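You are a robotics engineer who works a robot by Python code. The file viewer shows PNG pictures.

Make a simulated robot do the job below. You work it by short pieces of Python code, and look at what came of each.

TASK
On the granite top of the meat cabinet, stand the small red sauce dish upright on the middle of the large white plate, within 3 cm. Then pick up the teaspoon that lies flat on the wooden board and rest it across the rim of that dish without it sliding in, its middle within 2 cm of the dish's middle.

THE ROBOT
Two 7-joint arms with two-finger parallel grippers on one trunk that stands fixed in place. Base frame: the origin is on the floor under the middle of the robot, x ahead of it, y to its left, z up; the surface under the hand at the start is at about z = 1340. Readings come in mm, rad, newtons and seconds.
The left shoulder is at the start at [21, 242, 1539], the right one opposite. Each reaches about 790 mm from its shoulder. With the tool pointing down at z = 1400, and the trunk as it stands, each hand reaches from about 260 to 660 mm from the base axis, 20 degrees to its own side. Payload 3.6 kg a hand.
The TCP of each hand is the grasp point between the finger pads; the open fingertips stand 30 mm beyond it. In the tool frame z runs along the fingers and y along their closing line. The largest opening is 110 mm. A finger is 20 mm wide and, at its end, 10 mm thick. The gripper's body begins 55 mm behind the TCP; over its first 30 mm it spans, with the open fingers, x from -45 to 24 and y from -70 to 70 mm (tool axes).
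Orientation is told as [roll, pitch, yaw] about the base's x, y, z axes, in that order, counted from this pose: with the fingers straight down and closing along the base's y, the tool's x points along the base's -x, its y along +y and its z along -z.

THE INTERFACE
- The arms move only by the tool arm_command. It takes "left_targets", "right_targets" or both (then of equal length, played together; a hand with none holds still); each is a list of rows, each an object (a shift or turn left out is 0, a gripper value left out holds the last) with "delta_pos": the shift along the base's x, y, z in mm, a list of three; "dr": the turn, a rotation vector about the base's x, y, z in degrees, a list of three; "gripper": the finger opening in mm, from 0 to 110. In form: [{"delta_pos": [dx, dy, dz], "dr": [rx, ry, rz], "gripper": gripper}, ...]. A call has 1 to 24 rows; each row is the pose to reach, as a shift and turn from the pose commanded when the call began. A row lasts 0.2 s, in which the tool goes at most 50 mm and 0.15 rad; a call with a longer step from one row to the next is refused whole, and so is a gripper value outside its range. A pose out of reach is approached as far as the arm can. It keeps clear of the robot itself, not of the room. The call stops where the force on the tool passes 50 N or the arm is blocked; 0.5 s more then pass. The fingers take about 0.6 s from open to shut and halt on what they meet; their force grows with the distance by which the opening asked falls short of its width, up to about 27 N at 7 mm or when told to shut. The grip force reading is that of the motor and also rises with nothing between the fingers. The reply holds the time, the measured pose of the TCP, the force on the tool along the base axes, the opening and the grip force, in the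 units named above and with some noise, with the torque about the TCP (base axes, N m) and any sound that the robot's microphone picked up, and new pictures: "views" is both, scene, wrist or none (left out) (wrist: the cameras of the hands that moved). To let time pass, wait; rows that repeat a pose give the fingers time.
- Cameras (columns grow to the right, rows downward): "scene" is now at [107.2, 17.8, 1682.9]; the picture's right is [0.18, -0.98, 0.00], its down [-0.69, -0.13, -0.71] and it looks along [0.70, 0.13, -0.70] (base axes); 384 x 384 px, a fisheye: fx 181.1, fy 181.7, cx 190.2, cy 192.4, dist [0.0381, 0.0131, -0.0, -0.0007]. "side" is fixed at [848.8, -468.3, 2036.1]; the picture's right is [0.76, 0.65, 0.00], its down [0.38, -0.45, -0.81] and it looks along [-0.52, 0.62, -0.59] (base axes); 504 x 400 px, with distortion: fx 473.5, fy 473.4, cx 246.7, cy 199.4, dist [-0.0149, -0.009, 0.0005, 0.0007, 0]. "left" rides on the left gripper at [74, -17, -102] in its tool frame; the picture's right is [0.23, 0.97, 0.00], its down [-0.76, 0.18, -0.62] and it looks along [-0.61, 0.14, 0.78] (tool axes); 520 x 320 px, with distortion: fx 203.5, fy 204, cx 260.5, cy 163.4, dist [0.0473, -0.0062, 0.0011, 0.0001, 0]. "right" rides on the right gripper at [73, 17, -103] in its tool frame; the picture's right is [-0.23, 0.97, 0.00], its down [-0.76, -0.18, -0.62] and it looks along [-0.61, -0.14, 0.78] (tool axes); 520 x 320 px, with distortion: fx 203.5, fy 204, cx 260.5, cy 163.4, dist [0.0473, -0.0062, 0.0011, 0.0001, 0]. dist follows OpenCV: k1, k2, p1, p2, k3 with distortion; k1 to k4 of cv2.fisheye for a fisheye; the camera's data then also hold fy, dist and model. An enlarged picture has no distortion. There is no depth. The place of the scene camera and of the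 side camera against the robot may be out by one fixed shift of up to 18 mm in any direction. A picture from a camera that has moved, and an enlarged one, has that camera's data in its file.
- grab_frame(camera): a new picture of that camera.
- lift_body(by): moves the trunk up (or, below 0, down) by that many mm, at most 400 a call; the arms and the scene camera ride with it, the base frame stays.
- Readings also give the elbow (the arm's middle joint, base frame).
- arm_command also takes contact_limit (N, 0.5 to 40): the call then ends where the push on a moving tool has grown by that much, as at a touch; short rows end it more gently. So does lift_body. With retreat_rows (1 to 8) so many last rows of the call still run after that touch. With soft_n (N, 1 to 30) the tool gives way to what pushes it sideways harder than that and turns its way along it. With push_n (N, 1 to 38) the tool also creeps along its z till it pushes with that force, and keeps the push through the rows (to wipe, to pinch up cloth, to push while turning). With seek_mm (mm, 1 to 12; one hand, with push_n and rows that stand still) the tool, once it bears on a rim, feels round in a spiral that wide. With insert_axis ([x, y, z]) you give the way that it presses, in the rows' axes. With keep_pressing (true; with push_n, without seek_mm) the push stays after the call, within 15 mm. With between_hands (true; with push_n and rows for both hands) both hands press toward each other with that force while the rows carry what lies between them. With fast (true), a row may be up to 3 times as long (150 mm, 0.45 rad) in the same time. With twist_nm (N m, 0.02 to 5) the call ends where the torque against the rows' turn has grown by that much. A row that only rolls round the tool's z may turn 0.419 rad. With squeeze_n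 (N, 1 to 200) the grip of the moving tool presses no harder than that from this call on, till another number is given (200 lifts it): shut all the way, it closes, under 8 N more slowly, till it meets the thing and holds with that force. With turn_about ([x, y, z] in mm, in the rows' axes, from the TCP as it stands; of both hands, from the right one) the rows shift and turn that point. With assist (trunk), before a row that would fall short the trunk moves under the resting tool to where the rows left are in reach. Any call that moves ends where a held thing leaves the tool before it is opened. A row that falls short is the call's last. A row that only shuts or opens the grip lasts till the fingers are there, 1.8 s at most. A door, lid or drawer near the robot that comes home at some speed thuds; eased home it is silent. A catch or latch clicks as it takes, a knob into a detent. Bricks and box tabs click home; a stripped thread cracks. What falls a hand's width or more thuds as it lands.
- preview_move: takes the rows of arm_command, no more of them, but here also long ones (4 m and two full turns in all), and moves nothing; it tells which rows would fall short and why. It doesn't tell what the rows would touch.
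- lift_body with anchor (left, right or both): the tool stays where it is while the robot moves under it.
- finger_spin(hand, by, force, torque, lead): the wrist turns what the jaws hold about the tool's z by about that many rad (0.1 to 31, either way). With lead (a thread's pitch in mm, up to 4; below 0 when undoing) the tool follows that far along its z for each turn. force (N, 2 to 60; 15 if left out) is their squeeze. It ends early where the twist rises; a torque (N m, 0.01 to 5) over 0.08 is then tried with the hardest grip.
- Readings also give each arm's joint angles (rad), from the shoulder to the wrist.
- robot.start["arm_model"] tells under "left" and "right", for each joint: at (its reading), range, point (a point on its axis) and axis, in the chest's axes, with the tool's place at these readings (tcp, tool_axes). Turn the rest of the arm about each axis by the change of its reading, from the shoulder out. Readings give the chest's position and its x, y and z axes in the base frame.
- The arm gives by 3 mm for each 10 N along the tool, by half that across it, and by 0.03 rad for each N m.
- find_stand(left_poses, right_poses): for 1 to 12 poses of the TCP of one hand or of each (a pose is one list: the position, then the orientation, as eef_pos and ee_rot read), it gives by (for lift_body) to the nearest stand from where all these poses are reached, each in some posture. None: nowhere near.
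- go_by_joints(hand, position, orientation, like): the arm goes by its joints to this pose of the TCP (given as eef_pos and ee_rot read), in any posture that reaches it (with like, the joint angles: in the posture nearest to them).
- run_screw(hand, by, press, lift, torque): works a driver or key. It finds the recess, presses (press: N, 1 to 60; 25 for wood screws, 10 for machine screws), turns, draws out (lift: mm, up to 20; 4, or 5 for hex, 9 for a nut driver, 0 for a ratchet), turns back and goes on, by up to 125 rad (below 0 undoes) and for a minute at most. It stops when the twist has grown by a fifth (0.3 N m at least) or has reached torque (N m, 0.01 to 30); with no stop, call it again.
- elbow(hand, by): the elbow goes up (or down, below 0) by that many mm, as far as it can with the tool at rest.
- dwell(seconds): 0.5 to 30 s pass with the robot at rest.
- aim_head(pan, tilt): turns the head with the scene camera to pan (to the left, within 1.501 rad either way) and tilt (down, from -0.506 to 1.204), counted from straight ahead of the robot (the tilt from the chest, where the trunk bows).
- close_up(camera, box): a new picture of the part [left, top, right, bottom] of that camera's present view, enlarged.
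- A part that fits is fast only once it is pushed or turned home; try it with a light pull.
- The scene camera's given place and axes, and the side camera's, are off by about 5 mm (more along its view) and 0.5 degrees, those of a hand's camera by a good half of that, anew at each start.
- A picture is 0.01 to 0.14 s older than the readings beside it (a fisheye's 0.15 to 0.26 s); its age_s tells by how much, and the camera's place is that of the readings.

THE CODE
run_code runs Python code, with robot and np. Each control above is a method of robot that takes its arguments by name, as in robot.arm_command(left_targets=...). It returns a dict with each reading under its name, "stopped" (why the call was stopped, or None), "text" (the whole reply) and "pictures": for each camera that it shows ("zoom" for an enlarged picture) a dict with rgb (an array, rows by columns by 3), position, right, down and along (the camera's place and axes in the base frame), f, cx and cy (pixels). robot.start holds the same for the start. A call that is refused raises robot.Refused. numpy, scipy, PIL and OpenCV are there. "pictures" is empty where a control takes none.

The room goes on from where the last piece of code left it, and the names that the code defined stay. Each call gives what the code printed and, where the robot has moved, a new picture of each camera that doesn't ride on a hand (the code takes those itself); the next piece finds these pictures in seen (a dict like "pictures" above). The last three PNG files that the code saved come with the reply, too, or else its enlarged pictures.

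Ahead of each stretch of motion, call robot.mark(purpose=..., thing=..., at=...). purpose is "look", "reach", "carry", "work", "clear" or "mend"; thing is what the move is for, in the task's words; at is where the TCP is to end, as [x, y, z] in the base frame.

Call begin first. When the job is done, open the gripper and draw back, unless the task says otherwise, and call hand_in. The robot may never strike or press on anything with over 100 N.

Request:
begin()

```text
The code runs in /workdir/runs/start0.
t: 0.0
left_eef_pos: [182.3, 558.7, 1652.0]
left_ee_rot: [0.003, 0.0, 0.0]
left_ft_force: [-0.5, 0.8, -1.6]
left_wrist_torque: [0.02, 0.0, -0.02]
left_gripper_width: 110.0
left_grasp_force: 0.2
left_joint angles: [2.347, 0.052, 1.237, 1.562, -0.012, 2.225, 0.513]
left_elbow: [236.5, 286.9, 1761.5]
right_eef_pos: [347.8, -15.0, 1594.5]
right_ee_rot: [0.002, 0.002, -0.002]
right_ft_force: [0.4, 0.1, 1.2]
right_wrist_torque: [0.0, 0.02, 0.0]
right_gripper_width: 110.0
right_grasp_force: 0.1
right_joint angles: [2.176, 0.237, -1.517, 1.562, -1.742, 2.185, -2.51]
right_elbow: [277.2, -288.3, 1716.6]
trunk travel left (down, up): [-652.0, 111.0]
chest position: [1.4, 0.8, 1538.0]
chest axes: [[1.0, 0.0004, -0.0032], [-0.0004, 1.0, -0.0001], [0.0032, 0.0001, 1.0]]
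head pan, tilt: [0.182, 0.78]
at 0 s; pictures: scene, side
```

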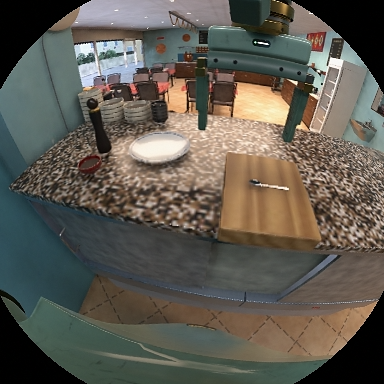

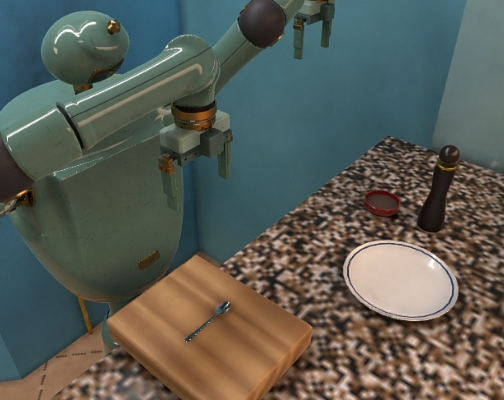

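```python
from PIL import Image
import cv2, json
print(robot.start.keys())
for k,v in robot.start['pictures'].items():
    print(k,{a:(b if a!='rgb' else b.shape) for a,b in v.items()})
def save(p,name): Image.fromarray(np.asarray(p['rgb']).astype(np.uint8)).save(name)
Z={}
def zoom(cam,box,name):
    r=robot.close_up(camera=cam,box=box); p=r['pictures']['zoom']; Z[name]=p; save(p,name+'.png')
    print(name,{a:(b if a!='rgb' else b.shape) for a,b in p.items()})
    return p
zoom('side',[350,170,420,240],'side_dish')
zoom('side',[330,210,470,350],'side_plate')
zoom('side',[170,280,250,360],'side_spoon')
```

```text
dict_keys(['stopped', 'text', 't', 'left_eef_pos', 'left_ee_rot', 'left_ft_force', 'left_wrist_torque', 'left_gripper_width', 'left_grasp_force', 'left_joint angles', 'left_elbow', 'right_eef_pos', 'right_ee_rot', 'right_ft_force', 'right_wrist_torque', 'right_gripper_width', 'right_grasp_force', 'right_joint angles', 'right_elbow', 'trunk travel left (down, up)', 'chest position', 'chest axes', 'head pan, tilt', 'pictures', 'arm_model'])
scene {'position': array([ 107.2,   17.8, 1682.9]), 'right': array([ 1.810e-01, -9.835e-01,  1.000e-04]), 'down': array([-0.6915, -0.1273, -0.7111]), 'along': array([ 0.6993,  0.1286, -0.7031]), 'f': 181.1, 'cx': 190.2, 'cy': 192.4, 'fy': 181.7, 'dist': array([ 0.0381,  0.0131, -0.    , -0.0007]), 'model': 'fisheye', 'age_s': 0.23, 'rgb': (384, 384, 3)}
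right {'position': array([ 275.1,    3.6, 1698. ]), 'right': array([0.228 , 0.9736, 0.0021]), 'down': array([ 0.7626, -0.18  ,  0.6213]), 'along': array([ 0.6054, -0.1401, -0.7836]), 'f': 203.5, 'cx': 260.5, 'cy': 163.4, 'fy': 204.0, 'dist': array([ 0.0473, -0.0062,  0.0011,  0.0001,  0.    ]), 'model': 'radial', 'age_s': 0.04, 'rgb': (320, 520, 3)}
left {'position': array([ 110.5,  543.1, 1753.8]), 'right': array([-2.274e-01,  9.737e-01, -6.000e-04]), 'down': array([0.7611, 0.1781, 0.6237]), 'along': array([ 0.6074,  0.1414, -0.7816]), 'f': 203.5, 'cx': 260.5, 'cy': 163.4, 'fy': 204.0, 'dist': array([ 0.0473, -0.0062,  0.0011,  0.0001,  0.    ]), 'model': 'radial', 'age_s': 0.026, 'rgb': (320, 520, 3)}
side {'position': array([ 848.8, -468.3, 2036.1]), 'right': array([0.7625, 0.647 , 0.    ]), 'down': array([ 0.3789, -0.4465, -0.8106]), 'along': array([-0.5244,  0.618 , -0.5856]), 'f': 473.5, 'cx': 246.7, 'cy': 199.4, 'fy': 473.4, 'dist': array([-0.0149, -0.009 ,  0.0005,  0.0007,  0.    ]), 'model': 'radial', 'age_s': 0.053, 'rgb': (400, 504, 3)}
side_dish {'position': array([ 848.8, -468.3, 2036.1]), 'right': array([0.7625, 0.647 , 0.    ]), 'down': array([ 0.3789, -0.4465, -0.8106]), 'along': array([-0.5244,  0.618 , -0.5856]), 'f': 2671.5, 'cx': -529.2, 'cy': 166.1, 'age_s': 0.053, 'rgb': (396, 504, 3)}
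side_plate {'position': array([ 848.8, -468.3, 2036.1]), 'right': array([0.7625, 0.647 , 0.    ]), 'down': array([ 0.3789, -0.4465, -0.8106]), 'along': array([-0.5244,  0.618 , -0.5856]), 'f': 1331.9, 'cx': -180.6, 'cy': -29.9, 'age_s': 0.053, 'rgb': (396, 504, 3)}
side_spoon {'position': array([ 848.8, -468.3, 2036.1]), 'right': array([0.7625, 0.647 , 0.    ]), 'down': array([ 0.3789, -0.4465, -0.8106]), 'along': array([-0.5244,  0.618 , -0.5856]), 'f': 2332.1, 'cx': 433.2, 'cy': -397.2, 'age_s': 0.053, 'rgb': (396, 504, 3)}
at 0 s; pictures: side_dish.png, side_plate.png, side_spoon.png
```

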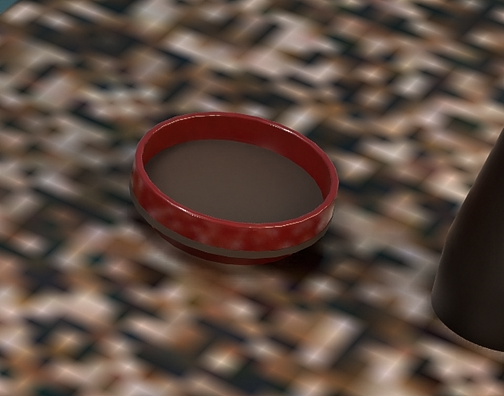

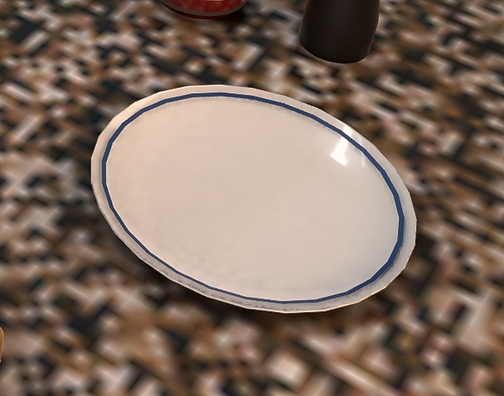

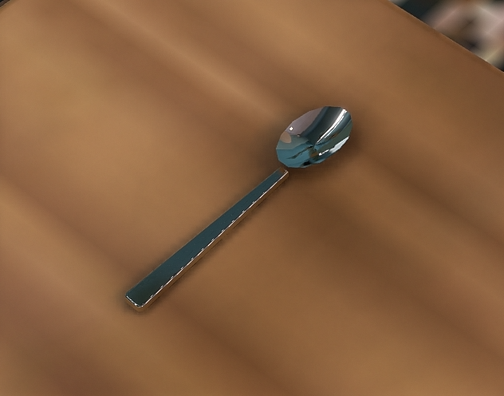

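```python
zoom('scene',[60,135,120,195],'sc_dish')
zoom('scene',[115,105,205,195],'sc_plate')
zoom('scene',[235,152,301,218],'sc_spoon')
```

```text
sc_dish {'position': array([ 107.2,   17.8, 1682.9]), 'right': array([ 1.810e-01, -9.835e-01,  1.000e-04]), 'down': array([-0.6915, -0.1273, -0.7111]), 'along': array([ 0.6993,  0.1286, -0.7031]), 'f': 811.6, 'cx': 712.8, 'cy': 341.6, 'age_s': 0.23, 'rgb': (384, 384, 3)}
sc_plate {'position': array([ 107.2,   17.8, 1682.9]), 'right': array([ 1.810e-01, -9.835e-01,  1.000e-04]), 'down': array([-0.6915, -0.1273, -0.7111]), 'along': array([ 0.6993,  0.1286, -0.7031]), 'f': 684.6, 'cx': 323.0, 'cy': 373.7, 'age_s': 0.23, 'rgb': (384, 384, 3)}
sc_spoon {'position': array([ 107.2,   17.8, 1682.9]), 'right': array([ 1.810e-01, -9.835e-01,  1.000e-04]), 'down': array([-0.6915, -0.1273, -0.7111]), 'along': array([ 0.6993,  0.1286, -0.7031]), 'f': 859.1, 'cx': -216.7, 'cy': 232.4, 'age_s': 0.23, 'rgb': (384, 384, 3)}
at 0 s; pictures: sc_dish.png, sc_plate.png, sc_spoon.png
```

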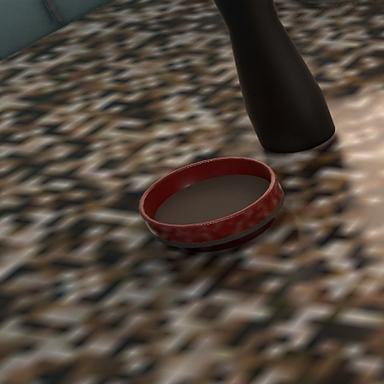

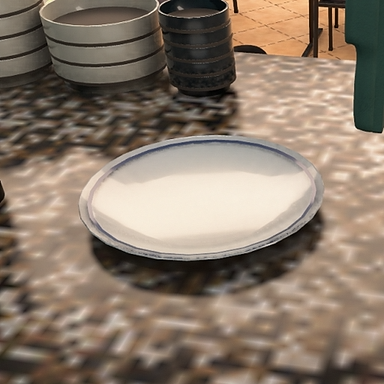

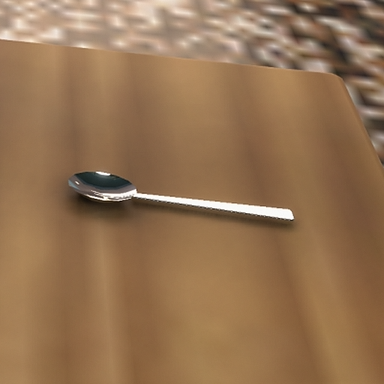

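```python
for c in ['left','right']:
    p=robot.grab_frame(camera=c)['pictures'][c]; Z[c+'0']=p
    Image.fromarray(p['rgb']).resize((1040,640),Image.LANCZOS).save(c+'0.png')
print(robot.start['arm_model'])
```

```text
{'left': {'at': [2.34729, 0.05219, 1.23726, 1.56172, -0.01239, 2.2246, 0.5126], 'range': [[-1.15192, 2.96706], [-0.40143, 2.56563], [-2.56563, 2.56563], [0.03491, 2.51327], [-2.86234, 2.86234], [-2.86234, 2.86234], [-3.00197, 3.00197]], 'point': [[19.5, 173.5, 0.3], [19.5, 241.5, 0.3], [86.2, 246.4, 65.8], [234.0, 285.2, 224.5], [231.0, 373.5, 263.8], [180.5, 558.4, 304.0], [180.6, 558.4, 249.0]], 'axis': [[0.0, -1.0, -0.0001], [-0.701, -0.0001, 0.7131], [-0.7122, -0.052, -0.7001], [-0.6502, -0.327, 0.6858], [0.2581, -0.944, -0.2054], [-0.4263, -0.7549, 0.4985], [-0.0033, -0.0004, 1.0]], 'slides': [False, False, False, False, False, False, False], 'tcp': [181.1, 558.4, 114.0], 'tool_axes': [[-1.0, 0.0, -0.0033], [0.0, 1.0, 0.0004], [0.0033, 0.0004, -1.0]]}, 'right': {'at': [2.17695, 0.23754, -1.51687, 1.5612, -1.74219, 2.18445, -2.51013], 'range': [[-1.15192, 2.96706], [-0.40143, 2.56563], [-2.56563, 2.56563], [0.03491, 2.51327], [-2.86234, 2.86234], [-2.86234, 2.86234], [-3.00197, 3.00197]], 'point': [[19.5, -173.9, 0.2], [19.5, -241.9, 0.2], [94.3, -264.0, 52.1], [273.4, -287.1, 178.2], [312.3, -205.0, 211.3], [345.6, -15.4, 247.2], [345.7, -15.3, 192.2]], 'axis': [[0.0, -1.0, -0.0001], [0.5699, 0.0001, -0.8217], [0.7986, -0.2354, 0.5539], [-0.5795, -0.0526, 0.8133], [0.17, 0.9682, 0.1837], [-0.5094, 0.7008, -0.4994], [0.0011, 0.0019, -1.0]], 'slides': [False, False, False, False, False, False, False], 'tcp': [345.8, -15.0, 57.2], 'tool_axes': [[-1.0, 0.0018, -0.0011], [0.0018, 1.0, 0.0019], [0.0011, 0.0019, -1.0]]}}
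at 0 s; pictures: left0.png, right0.png
```

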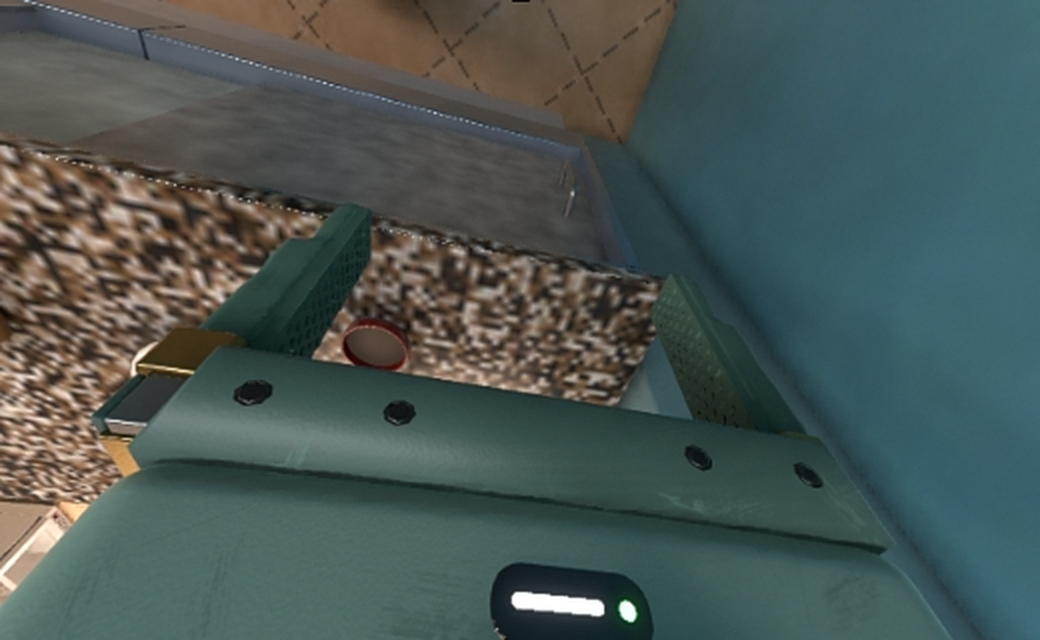

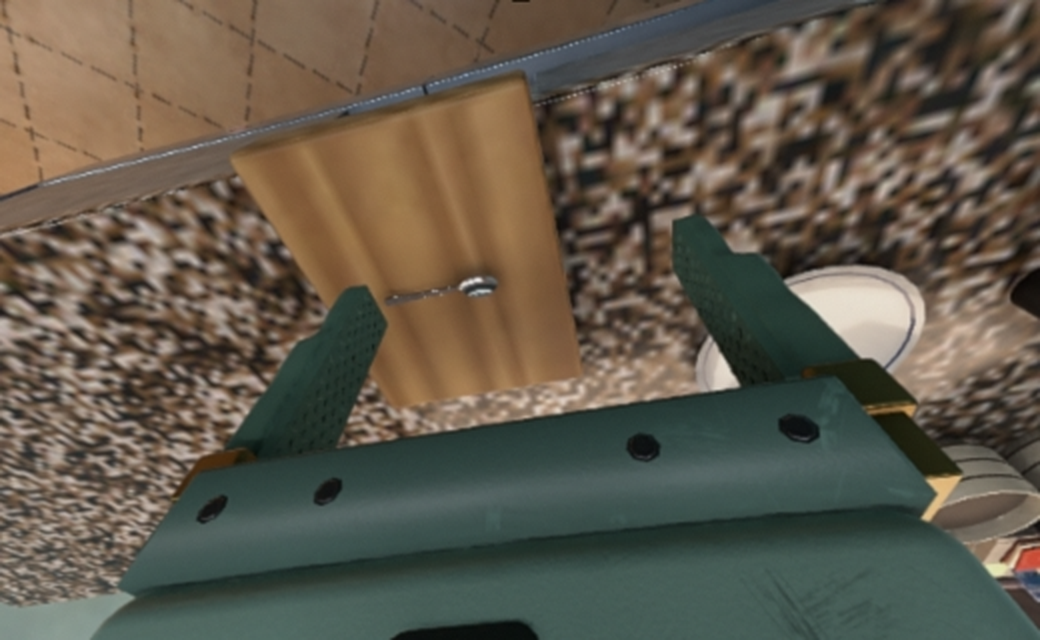

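```python
zoom('left',[148,147,228,197],'L_dish')
zoom('right',[180,120,266,173],'R_spoon')
zoom('right',[335,115,480,205],'R_plate')
```

```text
L_dish {'position': array([ 110.5,  543.1, 1753.8]), 'right': array([-2.274e-01,  9.737e-01, -6.000e-04]), 'down': array([0.7611, 0.1781, 0.6237]), 'along': array([ 0.6074,  0.1414, -0.7816]), 'f': 1313.3, 'cx': 722.6, 'cy': 105.2, 'age_s': 0.026, 'rgb': (321, 520, 3)}
R_spoon {'position': array([ 275.1,    3.6, 1698. ]), 'right': array([0.228 , 0.9736, 0.0021]), 'down': array([ 0.7626, -0.18  ,  0.6213]), 'along': array([ 0.6054, -0.1401, -0.7836]), 'f': 1238.0, 'cx': 486.3, 'cy': 262.8, 'age_s': 0.04, 'rgb': (321, 520, 3)}
R_plate {'position': array([ 275.1,    3.6, 1698. ]), 'right': array([0.228 , 0.9736, 0.0021]), 'down': array([ 0.7626, -0.18  ,  0.6213]), 'along': array([ 0.6054, -0.1401, -0.7836]), 'f': 733.5, 'cx': -252.2, 'cy': 172.6, 'age_s': 0.04, 'rgb': (321, 520, 3)}
at 0 s; pictures: L_dish.png, R_spoon.png, R_plate.png
```

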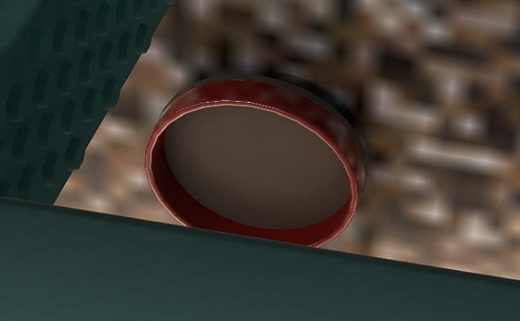

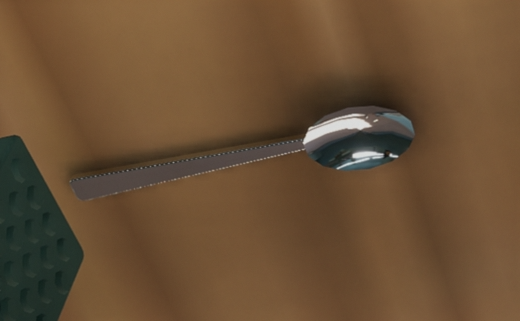

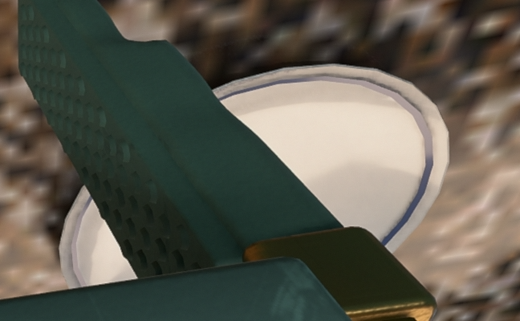

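```python
from scipy.optimize import least_squares
def ray(p,u,v):
    if 'dist' in p and p.get('dist') is not None:
        K=np.array([[p['f'],0,p['cx']],[0,p['fy'],p['cy']],[0,0,1]])
        pt=np.array([[[u,v]]],float)
        if p['model']=='fisheye': x,y=cv2.fisheye.undistortPoints(pt,K,np.array(p['dist'],float))[0,0]
        else: x,y=cv2.undistortPoints(pt,K,np.array(p['dist'],float))[0,0]
    else: x,y=(u-p['cx'])/p['f'],(v-p['cy'])/p['f']
    d=p['along']+x*p['right']+y*p['down']; return np.array(p['position'],float),d/np.linalg.norm(d)
def onz(p,u,v,z,sh=0):
    o,d=ray(p,u,v); o=o+sh; return o+d*(z-o[2])/d[2]
def proj(p,X,sh=0):
    X=np.atleast_2d(X)-p['position']-sh
    c=np.stack([X@p['right'],X@p['down'],X@p['along']],1)
    return np.stack([p['f']*c[:,0]/c[:,2]+p['cx'],p['f']*c[:,1]/c[:,2]+p['cy']],1)
def tri(obs):
    A=np.zeros((3,3));b=np.zeros(3);R=[]
    for n,u,v in obs:
        o,d=ray(Z[n],u,v);M=np.eye(3)-np.outer(d,d);A+=M;b+=M@o;R.append((o,M))
    X=np.linalg.solve(A,b);return X.round(1),[round(float(np.linalg.norm(M@(X-o))),1) for o,M in R]
print('dish',tri([('side_dish',237,169),('sc_dish',209,193)]),tri([('side_dish',237,169),('L_dish',252,177)]),tri([('sc_dish',209,193),('L_dish',252,177)]))
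for nm,a,b,c in [('handle end',(132,302),(293,214),(76,189)),('neck',(285,171),(135,194),(304,144)),('tip',(345,108),(68,181),(414,130))]:
    A=('side_spoon',)+a;B=('sc_spoon',)+b;C=('R_spoon',)+c
    print(nm,tri([A,B]),tri([A,C]),tri([B,C]))
print('plate',tri([('side_plate',253,199),('sc_plate',202,197)]))
def big(n,box,s=3,out=None):
    im=Image.fromarray(Z[n]['rgb']).crop(box); im=im.resize((im.width*s,im.height*s),Image.BICUBIC); im.save(out or n+'_b.png')
big('side_dish',(110,90,370,290),4);big('sc_dish',(120,130,310,270),5);big('L_dish',(130,60,390,260),4)
```

```text
dish (array([ 502.2,  441.5, 1368.1]), [2.9, 2.9]) (array([ 497.1,  443. , 1365.1]), [6.0, 6.0]) (array([ 497.6,  438.6, 1364. ]), [4.3, 4.3])
handle end (array([ 452.8, -165.1, 1396.9]), [6.5, 6.5]) (array([ 454.3, -160.7, 1396.5]), [2.1, 2.1]) (array([ 458.3, -171.5, 1387.9]), [4.0, 4.0])
neck (array([ 454.5,  -92. , 1396.7]), [6.0, 6.0]) (array([ 455. ,  -89. , 1397.1]), [3.1, 3.1]) (array([ 456.6,  -96.1, 1391. ]), [2.7, 2.7])
tip (array([ 453.9,  -59.1, 1400.4]), [5.5, 5.5]) (array([ 454.8,  -56.4, 1401.4]), [2.5, 2.5]) (array([ 457.5,  -62.6, 1393.9]), [2.6, 2.6])
plate (array([ 650. ,  235.4, 1352.4]), [3.8, 3.8])
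at 0 s; pictures: side_dish_b.png, sc_dish_b.png, L_dish_b.png
```

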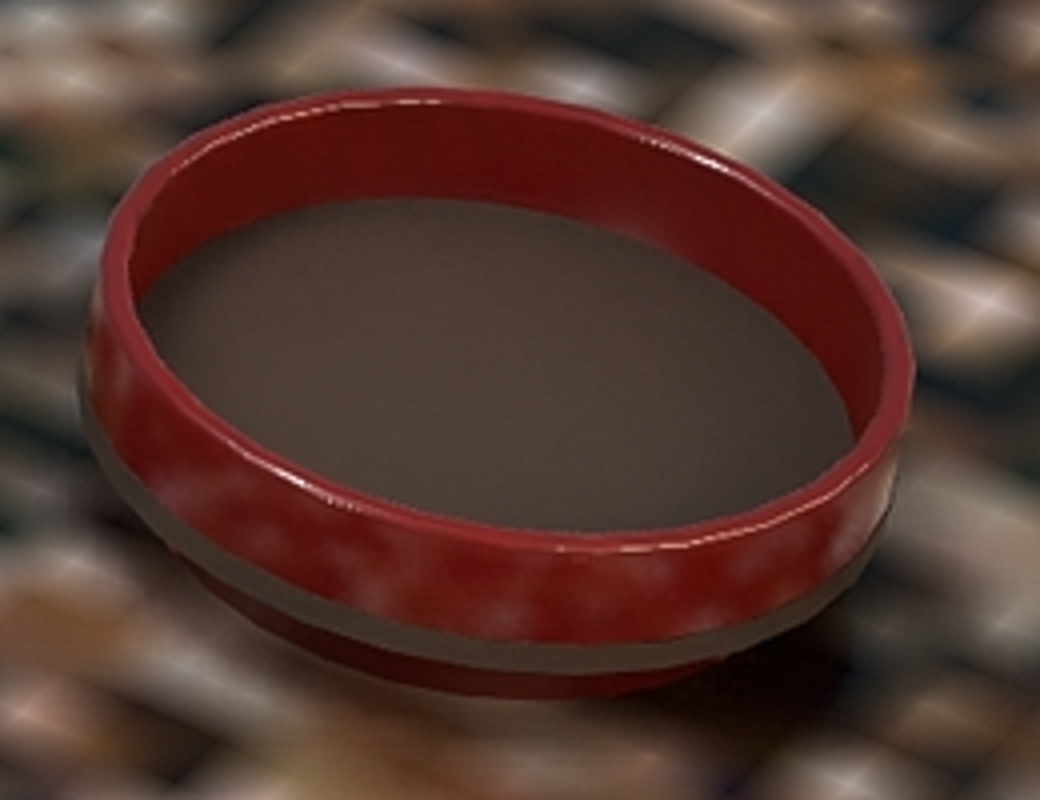

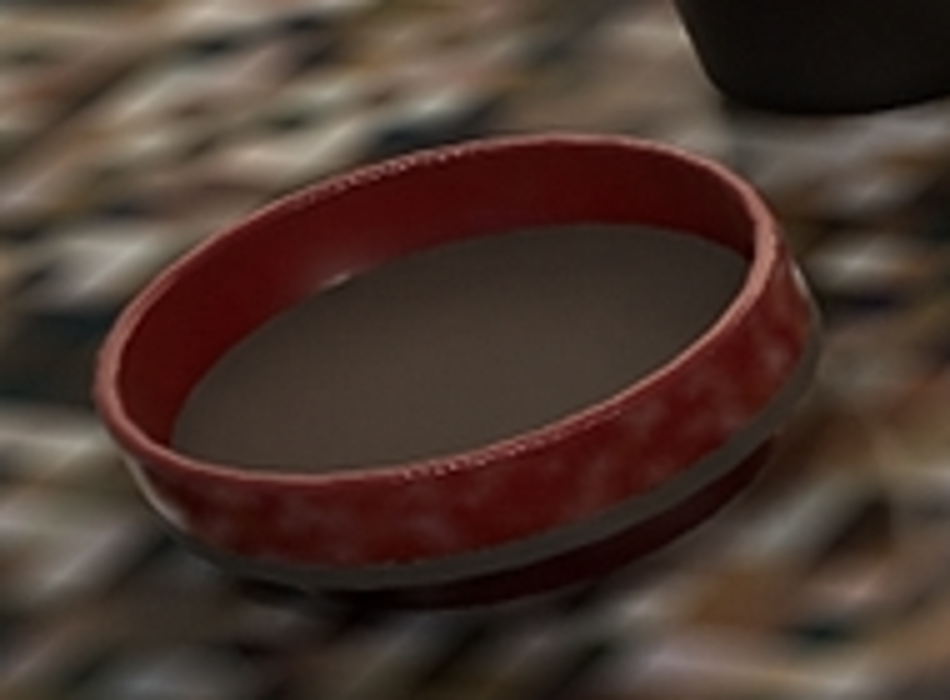

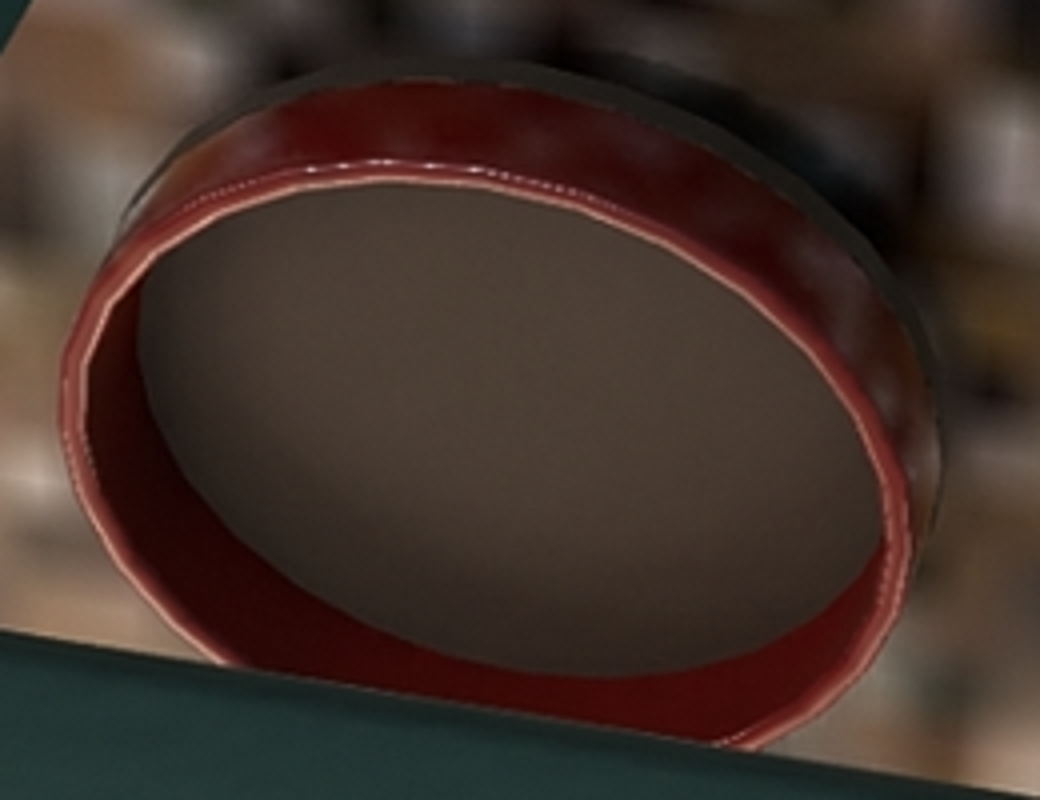

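```python
zoom('side',[140,115,260,215],'side_Rf')
zoom('side',[370,130,500,245],'side_mill')
zoom('scene',[55,85,145,175],'sc_mill')
```

```text
side_Rf {'position': array([ 848.8, -468.3, 2036.1]), 'right': array([0.7625, 0.647 , 0.    ]), 'down': array([ 0.3789, -0.4465, -0.8106]), 'along': array([-0.5244,  0.618 , -0.5856]), 'f': 1868.8, 'cx': 436.5, 'cy': 333.7, 'age_s': 0.053, 'rgb': (396, 504, 3)}
side_mill {'position': array([ 848.8, -468.3, 2036.1]), 'right': array([0.7625, 0.647 , 0.    ]), 'down': array([ 0.3789, -0.4465, -0.8106]), 'along': array([-0.5244,  0.618 , -0.5856]), 'f': 1620.1, 'cx': -385.8, 'cy': 238.9, 'age_s': 0.053, 'rgb': (396, 504, 3)}
sc_mill {'position': array([ 107.2,   17.8, 1682.9]), 'right': array([ 1.810e-01, -9.835e-01,  1.000e-04]), 'down': array([-0.6915, -0.1273, -0.7111]), 'along': array([ 0.6993,  0.1286, -0.7031]), 'f': 502.6, 'cx': 511.8, 'cy': 419.1, 'age_s': 0.23, 'rgb': (384, 384, 3)}
at 0 s; pictures: side_Rf.png, side_mill.png, sc_mill.png
```

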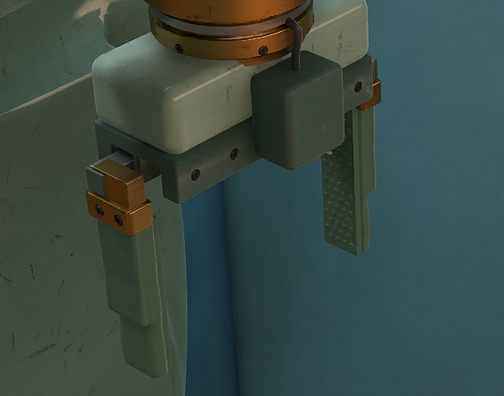

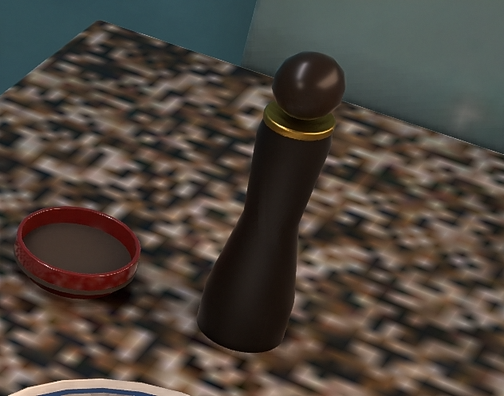

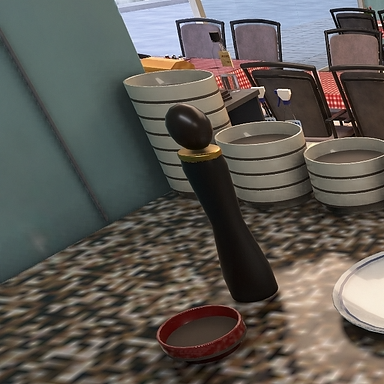

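```python
zoom('scene',[185,60,315,160],'sc_Rf')
zoom('side',[100,240,320,400],'side_board')
zoom('scene',[205,135,335,265],'sc_board')
T=np.array([347.8,-15,1564.5])
for dx,dy in [(10,55),(-10,55),(10,65),(-10,65),(10,-65),(-10,-65),(10,-55),(-10,-55)]:
    print(dx,dy,proj(Z['side_Rf'],T+[dx,dy,0]).round(),proj(Z['sc_Rf'],T+[dx,dy,0]).round())
print('mill ball',tri([('side_mill',308,86),('sc_mill',189,126)]))
```

```text
sc_Rf {'position': array([ 107.2,   17.8, 1682.9]), 'right': array([ 1.810e-01, -9.835e-01,  1.000e-04]), 'down': array([-0.6915, -0.1273, -0.7111]), 'along': array([ 0.6993,  0.1286, -0.7031]), 'f': 378.7, 'cx': 12.8, 'cy': 422.1, 'age_s': 0.23, 'rgb': (384, 384, 3)}
side_board {'position': array([ 848.8, -468.3, 2036.1]), 'right': array([0.7625, 0.647 , 0.    ]), 'down': array([ 0.3789, -0.4465, -0.8106]), 'along': array([-0.5244,  0.618 , -0.5856]), 'f': 1080.2, 'cx': 336.4, 'cy': -70.0, 'age_s': 0.053, 'rgb': (396, 504, 3)}
sc_board {'position': array([ 107.2,   17.8, 1682.9]), 'right': array([ 1.810e-01, -9.835e-01,  1.000e-04]), 'down': array([-0.6915, -0.1273, -0.7111]), 'along': array([ 0.6993,  0.1286, -0.7031]), 'f': 398.5, 'cx': -32.8, 'cy': 168.2, 'age_s': 0.23, 'rgb': (384, 384, 3)}
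10 55 [[336. 266.]] [[ 47. 289.]]
-10 55 [[304. 250.]] [[ 43. 303.]]
10 65 [[351. 257.]] [[ 33. 288.]]
-10 65 [[319. 241.]] [[ 28. 301.]]
10 -65 [[139. 389.]] [[231. 304.]]
-10 -65 [[107. 370.]] [[238. 320.]]
10 -55 [[157. 378.]] [[215. 303.]]
-10 -55 [[125. 359.]] [[221. 318.]]
mill ball (array([ 619.4,  452. , 1534.4]), [1.6, 1.6])
at 0 s; pictures: sc_Rf.png, side_board.png, sc_board.png
```

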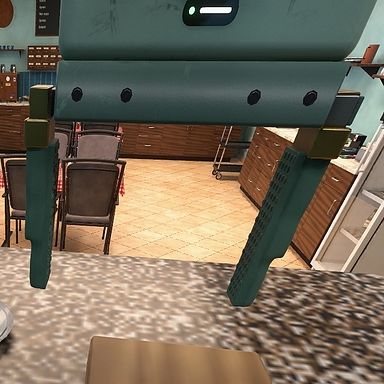

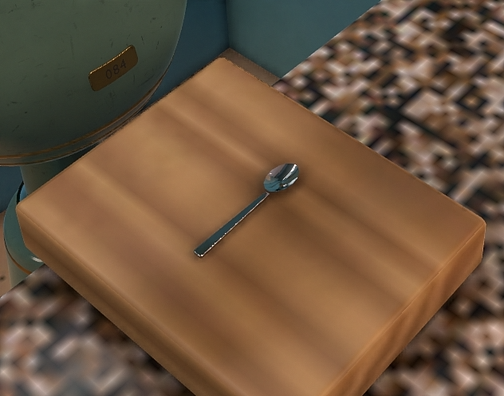

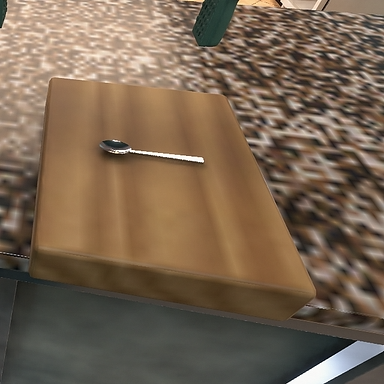

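```python
big('sc_Rf',(10,220,290,330),4);big('side_Rf',(100,200,400,396),4)
zoom('side',[275,5,355,70],'side_Lf')
T2=np.array([182.3,558.7,1622.0])
for dx,dy in [(10,55),(-10,55),(10,65),(10,-65),(-10,-65),(10,-55)]:
    print(dx,dy,proj(Z['side_Lf'],T2+[dx,dy,0]).round())
```

```text
side_Lf {'position': array([ 848.8, -468.3, 2036.1]), 'right': array([0.7625, 0.647 , 0.    ]), 'down': array([ 0.3789, -0.4465, -0.8106]), 'along': array([-0.5244,  0.618 , -0.5856]), 'f': 2852.3, 'cx': -160.5, 'cy': 1176.1, 'age_s': 0.053, 'rgb': (396, 504, 3)}
10 55 [[293. 276.]]
-10 55 [[255. 266.]]
10 65 [[305. 270.]]
10 -65 [[134. 349.]]
-10 -65 [[ 95. 338.]]
10 -55 [[148. 342.]]
at 0 s; pictures: sc_Rf_b.png, side_Rf_b.png, side_Lf.png
```

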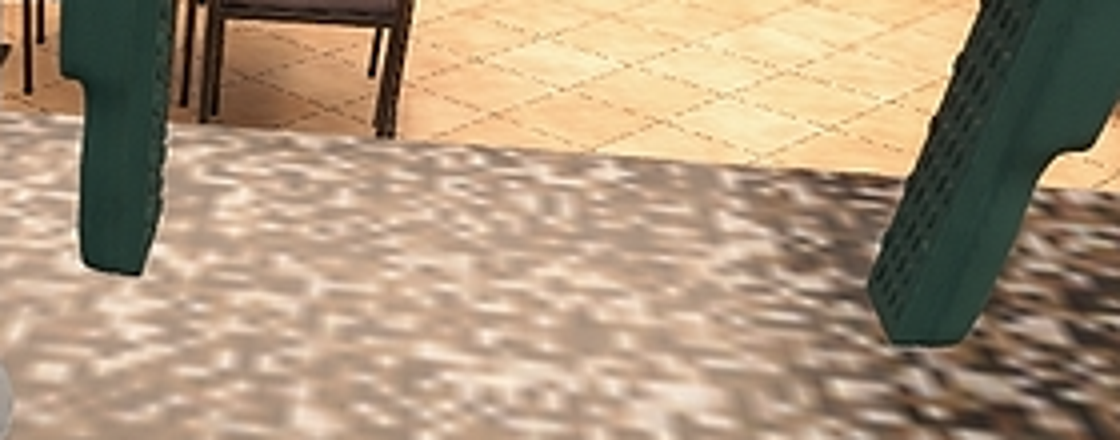

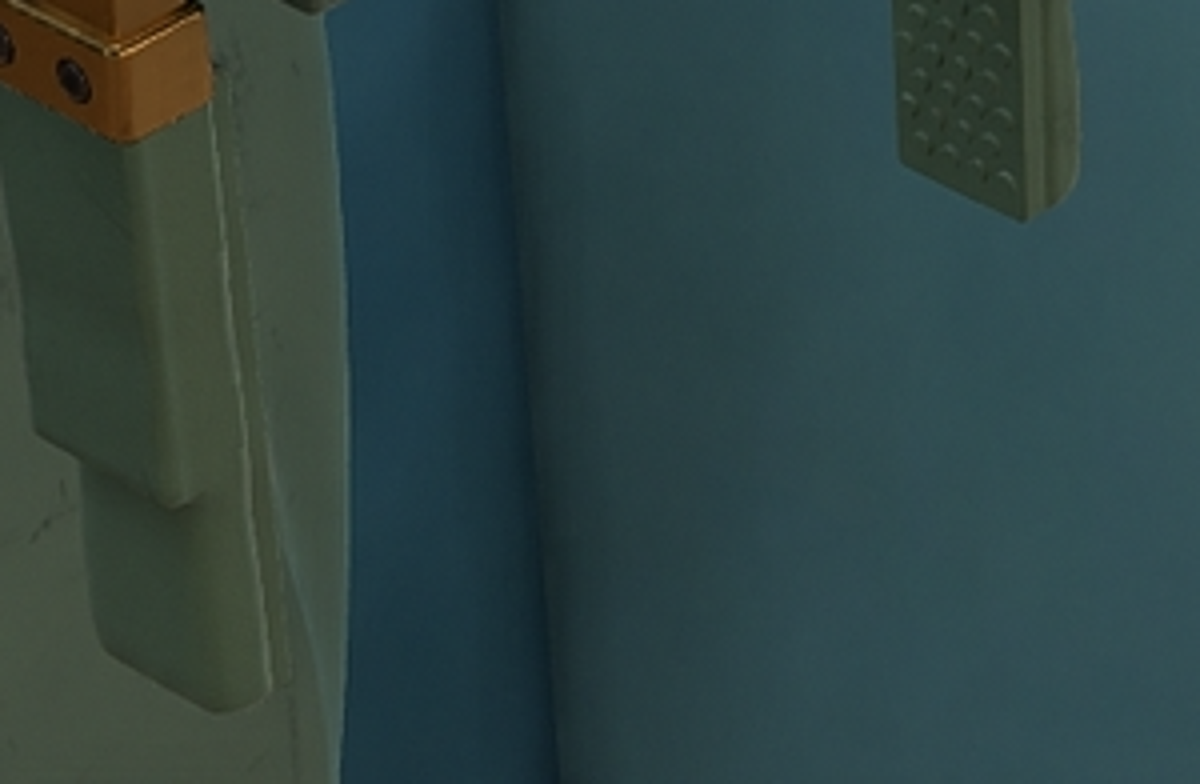

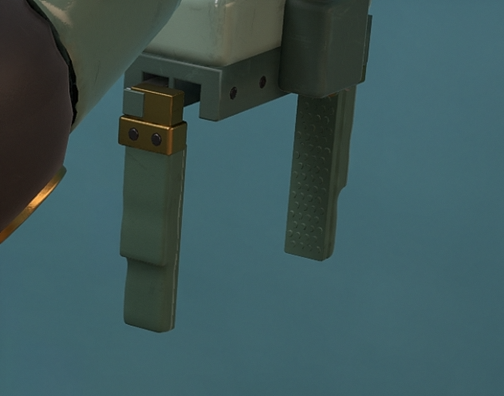

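```python
from scipy.spatial.transform import Rotation as Rot
def off(pts,o,s): return [((u+.5)/s-.5+o[0],(v+.5)/s-.5+o[1]) for u,v in pts]
R0=np.diag([-1.,1,-1])
def toolR(rpy): return Rot.from_euler('xyz',rpy).as_matrix()@R0
CAM={}; HP={}
for n in Z:
    CAM[n]='side' if n.startswith('side') else 'scene' if n.startswith('sc_') else 'left' if n[0] in 'Ll' else 'right'
    if CAM[n] in('left','right'): HP[n]=toolR(robot.start[CAM[n]+'_ee_rot'])
circ={'dish':[('side_dish',off([(115,270),(160,175),(280,115),(420,97),(560,112),(700,158),(820,230),(885,310),(900,390),(870,455),(770,515),(640,545),(500,540),(350,500),(230,440),(145,360)],(110,90),4)),
 ('sc_dish',off([(108,385),(135,320),(220,245),(340,182),(470,148),(590,140),(700,165),(760,210),(765,270),(715,335),(610,405),(480,455),(330,478),(200,468),(130,435)],(120,130),5)),
 ('L_dish',off([(72,400),(100,290),(190,215),(310,175),(450,175),(600,205),(740,280),(850,390),(898,510),(885,610),(820,700),(750,742),(220,660),(130,560),(85,470)],(130,60),4))],
 'plate':[('side_plate',[(91,172),(100,135),(128,107),(165,90),(215,85),(265,91),(310,106),(350,127),(385,160),(408,195),(417,230),(410,262),(385,289),(345,307),(290,312),(230,305),(170,279),(125,242),(100,207)]),
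 ('sc_plate',[(79,207),(90,180),(120,158),(165,141),(210,135),(255,139),(295,152),(320,175),(324,195),(312,218),(280,240),(235,255),(185,261),(135,254),(98,237)]),
 ('R_plate',[(215,89),(280,68),(335,64),(385,73),(435,104),(450,140),(445,180),(425,218),(395,252),(82,188),(62,230),(62,270)])]}
pts={'hend':[('side_spoon',132,302),('sc_spoon',293,214),('R_spoon',76,189)],'neck':[('side_spoon',285,171),('sc_spoon',135,194),('R_spoon',304,144)],'tip':[('side_spoon',345,108),('sc_spoon',68,181),('R_spoon',414,130)],'mill':[('side_mill',308,86),('sc_mill',189,126)]}
def tp(hand,v,r=robot.start): return np.array(r[hand+'_eef_pos'])+toolR(r[hand+'_ee_rot'])@np.array(v,float)
known=[('side_Rf',356,255,tp('right',[-10,55,30])),('side_Rf',324.6,240,tp('right',[10,55,30])),('side_Rf',172,370,tp('right',[-10,-55,30])),
('side_Lf',322,261,tp('left',[-10,55,30])),('side_Lf',284,251,tp('left',[10,55,30])),('side_Lf',175,327,tp('left',[-10,-55,30])),
('sc_Rf',45.5,288.5,tp('right',[10,55,30])),('sc_Rf',232,305.5,tp('right',[10,-55,30])),('sc_Rf',226.5,291.5,tp('right',[-10,-55,30]))]
for n,h,L in [('right0','right',[(367,286),(387,323),(672,222),(672,268)]),('left0','left',[(371,210),(369,255),(668,276),(651,312)])]:
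    for (u,v),t in zip(off(L,(0,0),2),[[10,-55,30],[-10,-55,30],[10,55,30],[-10,55,30]]): known.append((n,u,v,tp(h,t)))
names=['side','scene','left','right']
def cray(n,u,v,x):
    i=names.index(CAM[n]); o,d=ray(Z[n],u,v); e=x[3+6*i:9+6*i]
    if i<2: return o+x[:3]+e[:3],Rot.from_rotvec(e[3:]).apply(d)
    return o+HP[n]@e[:3],Rot.from_rotvec(HP[n]@e[3:]).apply(d)
init={'dish':[498,441,1365,45],'plate':[650,235,1352,115]}
def fit():
    pn=list(pts);cn=list(circ)
    x0=np.concatenate([np.zeros(27)]+[tri(pts[k])[0] for k in pn]+[init[k] for k in cn])
    def res(x):
        r=list(x[:3]/9)
        for i in range(4):
            e=x[3+6*i:9+6*i]; r+=list(e[:3]/(4 if i<2 else 2))+list(e[3:]/(0.007 if i<2 else 0.004))
        for n,u,v,X in known:
            o,d=cray(n,u,v,x); r+=list(np.cross(X-o,d)/1.0)
        for j,k in enumerate(pn):
            X=x[27+3*j:30+3*j]
            for n,u,v in pts[k]:
                o,d=cray(n,u,v,x); r+=list(np.cross(X-o,d)/0.8)
        b=27+3*len(pn)
        for j,k in enumerate(cn):
            c=x[b+4*j:b+4*j+4]
            for n,L in circ[k]:
                for u,v in L:
                    o,d=cray(n,u,v,x); P=o+d*(c[2]-o[2])/d[2]; r.append((np.linalg.norm(P[:2]-c[:2])-c[3])/2.0)
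        return np.array(r)
    s=least_squares(res,x0,x_scale='jac'); x=s.x; sd=np.sqrt(np.diag(np.linalg.inv(s.jac.T@s.jac)))
    print('cost',s.cost,len(s.fun),'shift',x[:3].round(1))
    for i in range(4): print(names[i],x[3+6*i:6+6*i].round(1),np.degrees(x[6+6*i:9+6*i]).round(2))
    out={}
    for j,k in enumerate(pn): out[k]=x[27+3*j:30+3*j]; print(k,out[k].round(1),sd[27+3*j:30+3*j].round(1))
    b=27+3*len(pn)
    for j,k in enumerate(cn): out[k]=x[b+4*j:b+4*j+4]; print(k,out[k].round(1),sd[b+4*j:b+4*j+4].round(1))
    return x,out
X,O=fit()
def cz(n,u,v,z):
    o,d=cray(n,u,v,X); return o+d*(z-o[2])/d[2]
def cproj(n,P):
    i=names.index(CAM[n]); e=X[3+6*i:9+6*i]; p=dict(Z[n])
    if i<2: sh=X[:3]+e[:3];R=Rot.from_rotvec(e[3:])
    else: sh=HP[n]@e[:3];R=Rot.from_rotvec(HP[n]@e[3:])
    for a in('right','down','along'): p[a]=R.apply(p[a])
    return proj(p,P,sh)
```

```text
cost 25.05299821397979 203 shift [-2.1 -0.8 -8.8]
side [-3.5  0.6  0.7] [-0.07  0.12  0.27]
scene [ 3.1 -0.7 -2.4] [ 0.07 -0.32  0.9 ]
left [ 2.8 -1.5 -0.9] [ 0.14 -0.04  0.03]
right [3.2 0.9 3.8] [0.09 0.27 0.01]
hend [ 448.9 -163.  1391.4] [1.1 1.  1.2]
neck [ 449.1  -90.8 1391.6] [1.  0.8 1.1]
tip [ 448.5  -58.1 1395.6] [1.  0.8 1.1]
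mill [ 607.9  452.  1526.8] [1.2 1.9 1.3]
dish [ 492.   437.  1364.8   40.3] [1.  1.4 1.2 0.3]
plate [ 636.7  233.2 1356.8  109.9] [1.3 1.3 1.3 0.4]
at 0 s; pictures: none, as the robot has not moved
```

```python
def fitring(obs,c,z0=1350,r0=40):
    def res(x): return [np.linalg.norm(cz(n,u,v,x[0])[:2]-c[:2])-x[1] for n,L in obs for u,v in L]
    s=least_squares(res,[z0,r0]); return s.x.round(1),np.abs(s.fun).max().round(1)
c=O['dish']
print('red/grey',fitring([('side_dish',off([(90,390),(130,470),(220,548),(350,612),(500,642),(650,640),(780,600),(860,545)],(110,90),4)),('sc_dish',off([(200,545),(330,566),(480,550),(620,500),(740,425),(805,340)],(120,130),5)),('L_dish',off([(170,165),(300,100),(430,80),(600,105),(750,180),(860,270),(925,400)],(130,60),4))],c))
print('grey low',fitring([('side_dish',off([(78,400),(110,480),(200,565),(350,640),(500,671),(650,669),(780,632),(860,570)],(110,90),4)),('sc_dish',off([(230,572),(330,590),(480,577),(620,527),(750,448),(820,345)],(120,130),5))],c))
print('foot',fitring([('side_dish',off([(200,580),(270,630),(380,675),(520,699),(640,690),(715,665)],(110,90),4)),('sc_dish',off([(370,604),(460,609),(560,590),(660,548),(750,485),(778,440)],(120,130),5))],c))
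print('inner',fitring([('side_dish',off([(150,285),(260,215),(420,198),(580,220),(720,275),(820,360),(850,430)],(110,90),4)),('sc_dish',off([(175,430),(230,345),(370,270),(520,230),(650,225),(740,255)],(120,130),5)),('L_dish',off([(138,330),(165,440),(260,570),(420,650),(600,678),(760,650),(860,575)],(130,60),4))],c))
for nm,L in [('dish15',[[487,437,1378,0,-.26,0],[632,233,1385,0,-.26,0]]),('vert',[[632,233,1400,0,0,0]]),('spoon-90',[[449,-110,1416,0,0,-1.57]]),('spoon+90',[[449,-110,1416,0,0,1.57]])]:
    print(nm,robot.find_stand(left_poses=L)['text'])
print('right',robot.find_stand(right_poses=[[632,233,1400,0,0,0.6]])['text'])
print('right',robot.find_stand(right_poses=[[632,233,1400,0,-0.5,0.6]])['text'])
L0=np.array(robot.start['left_eef_pos'])
def pv(P): 
    return robot.preview_move(left_targets=[{'delta_pos':list(np.array(p)-L0),'dr':list(d)} for p,d in P])['text']
print(pv([([470,437,1450],[0,-15,0]),([487,437,1378],[0,-15,0]),([487,420,1430],[0,-15,0]),([632,233,1430],[0,-15,0]),([632,233,1383],[0,-15,0])]))
```

```text
red/grey (array([1352.7,   41.6]), np.float64(1.0))
grey low (array([1349.4,   42.1]), np.float64(1.1))
foot (array([1339. ,   33.4]), np.float64(0.5))
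inner (array([1353.,   38.]), np.float64(1.1))
dish15 by: 0.0
vert by: None
spoon-90 by: 0.0
spoon+90 by: 0.0
right by: None
right by: None
every row is in reach
at 0 s; pictures: scene, side
```

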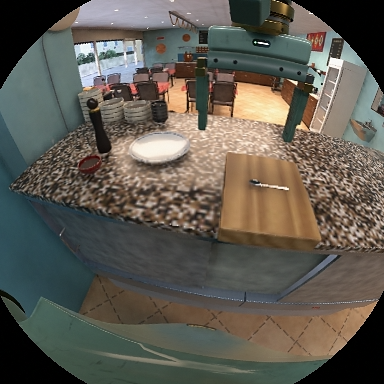

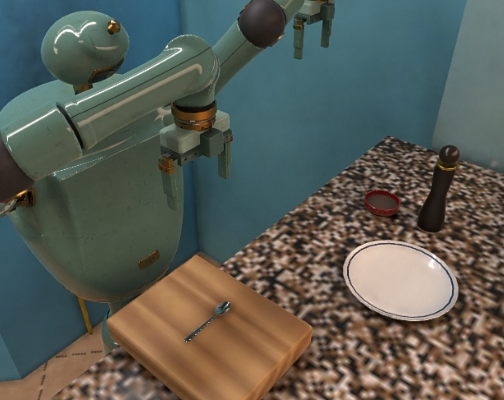

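```python
def rv(R): return list(np.degrees(R.as_rotvec()))
Ry=lambda a:Rot.from_euler('y',a,degrees=True); Rz=lambda a:Rot.from_euler('z',a,degrees=True); Rx=lambda a:Rot.from_euler('x',a,degrees=True)
Rr0=np.array(robot.start['right_eef_pos'])
def pv2(P,rp):
    return robot.preview_move(left_targets=[{'delta_pos':list(np.array(p)-L0),'dr':list(d)} for p,d in P],right_targets=[{'delta_pos':list(np.array(rp)-Rr0)} for _ in P])['text']
base=[([487,437,1378],[0,-15,0]),([632,233,1383],[0,-15,0]),([620,233,1450],[0,-15,0])]
for yaw in(-90,90):
  for t in (5,7,10):
    P=base+[([449,-110,1470],rv(Rz(yaw))),([449,-110,1416],rv(Rz(yaw))),([449,-110,1460],rv(Rz(yaw))),([628,233,1440],rv(Ry(-t)*Rz(yaw))),([628,233,1398],rv(Ry(-t)*Rz(yaw)))]
    print(yaw,t,pv2(P,[300,-400,1600]))
```

```text
-90 5 left hand would fall short: row 4, 5, 6, 7 (row 4: joint 2, 6 at its end (1 is at the shoulder); short by 294.0 mm and 1.204 rad; another posture of the arm reaches the last pose; with assist the robot looks for a place from which the rows are in reach)
right hand would fall short: row 1, 2, 3, 4, 5, 6, 7, 8 (row 1: joint 7 at its end (1 is at the shoulder); short by 126.0 mm and 0.0 rad; another posture of the arm reaches the last pose; with assist the robot looks for a place from which the rows are in reach)
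-90 7 left hand would fall short: row 4, 5, 6, 7 (row 4: joint 2, 6 at its end (1 is at the shoulder); short by 294.0 mm and 1.204 rad; another posture of the arm reaches the last pose; with assist the robot looks for a place from which the rows are in reach)
right hand would fall short: row 1, 2, 3, 4, 5, 6, 7, 8 (row 1: joint 7 at its end (1 is at the shoulder); short by 126.0 mm and 0.0 rad; another posture of the arm reaches the last pose; with assist the robot looks for a place from which the rows are in reach)
-90 10 left hand would fall short: row 4, 5, 6, 7 (row 4: joint 2, 6 at its end (1 is at the shoulder); short by 294.0 mm and 1.204 rad; another posture of the arm reaches the last pose; with assist the robot looks for a place from which the rows are in reach)
right hand would fall short: row 1, 2, 3, 4, 5, 6, 7, 8 (row 1: joint 7 at its end (1 is at the shoulder); short by 126.0 mm and 0.0 rad; another posture of the arm reaches the last pose; with assist the robot looks for a place from which the rows are in reach)
90 5 left hand would fall short: row 4, 5, 6, 7, 8 (row 4: joint 2, 6 at its end (1 is at the shoulder); short by 291.0 mm and 1.204 rad; another posture of the arm reaches the last pose; with assist the robot looks for a place from which the rows are in reach)
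right hand would fall short: row 1, 2, 3, 4, 5, 6, 7, 8 (row 1: joint 7 at its end (1 is at the shoulder); short by 126.0 mm and 0.0 rad; another posture of the arm reaches the last pose; with assist the robot looks for a place from which the rows are in reach)
90 7 left hand would fall short: row 4, 5, 6, 7, 8 (row 4: joint 2, 6 at its end (1 is at the shoulder); short by 291.0 mm and 1.204 rad; another posture of the arm reaches the last pose; with assist the robot looks for a place from which the rows are in reach)
right hand would fall short: row 1, 2, 3, 4, 5, 6, 7, 8 (row 1: joint 7 at its end (1 is at the shoulder); short by 126.0 mm and 0.0 rad; another posture of the arm reaches the last pose; with assist the robot looks for a place from which the rows are in reach)
90 10 left hand would fall short: row 4, 5, 6, 7, 8 (row 4: joint 2, 6 at its end (1 is at the shoulder); short by 291.0 mm and 1.204 rad; another posture of the arm reaches the last pose; with assist the robot looks for a place from which the rows are in reach)
right hand would fall short: row 1, 2, 3, 4, 5, 6, 7, 8 (row 1: joint 7 at its end (1 is at the shoulder); short by 126.0 mm and 0.0 rad; another posture of the arm reaches the last pose; with assist the robot looks for a place from which the rows are in reach)
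at 0 s; pictures: scene, side
```

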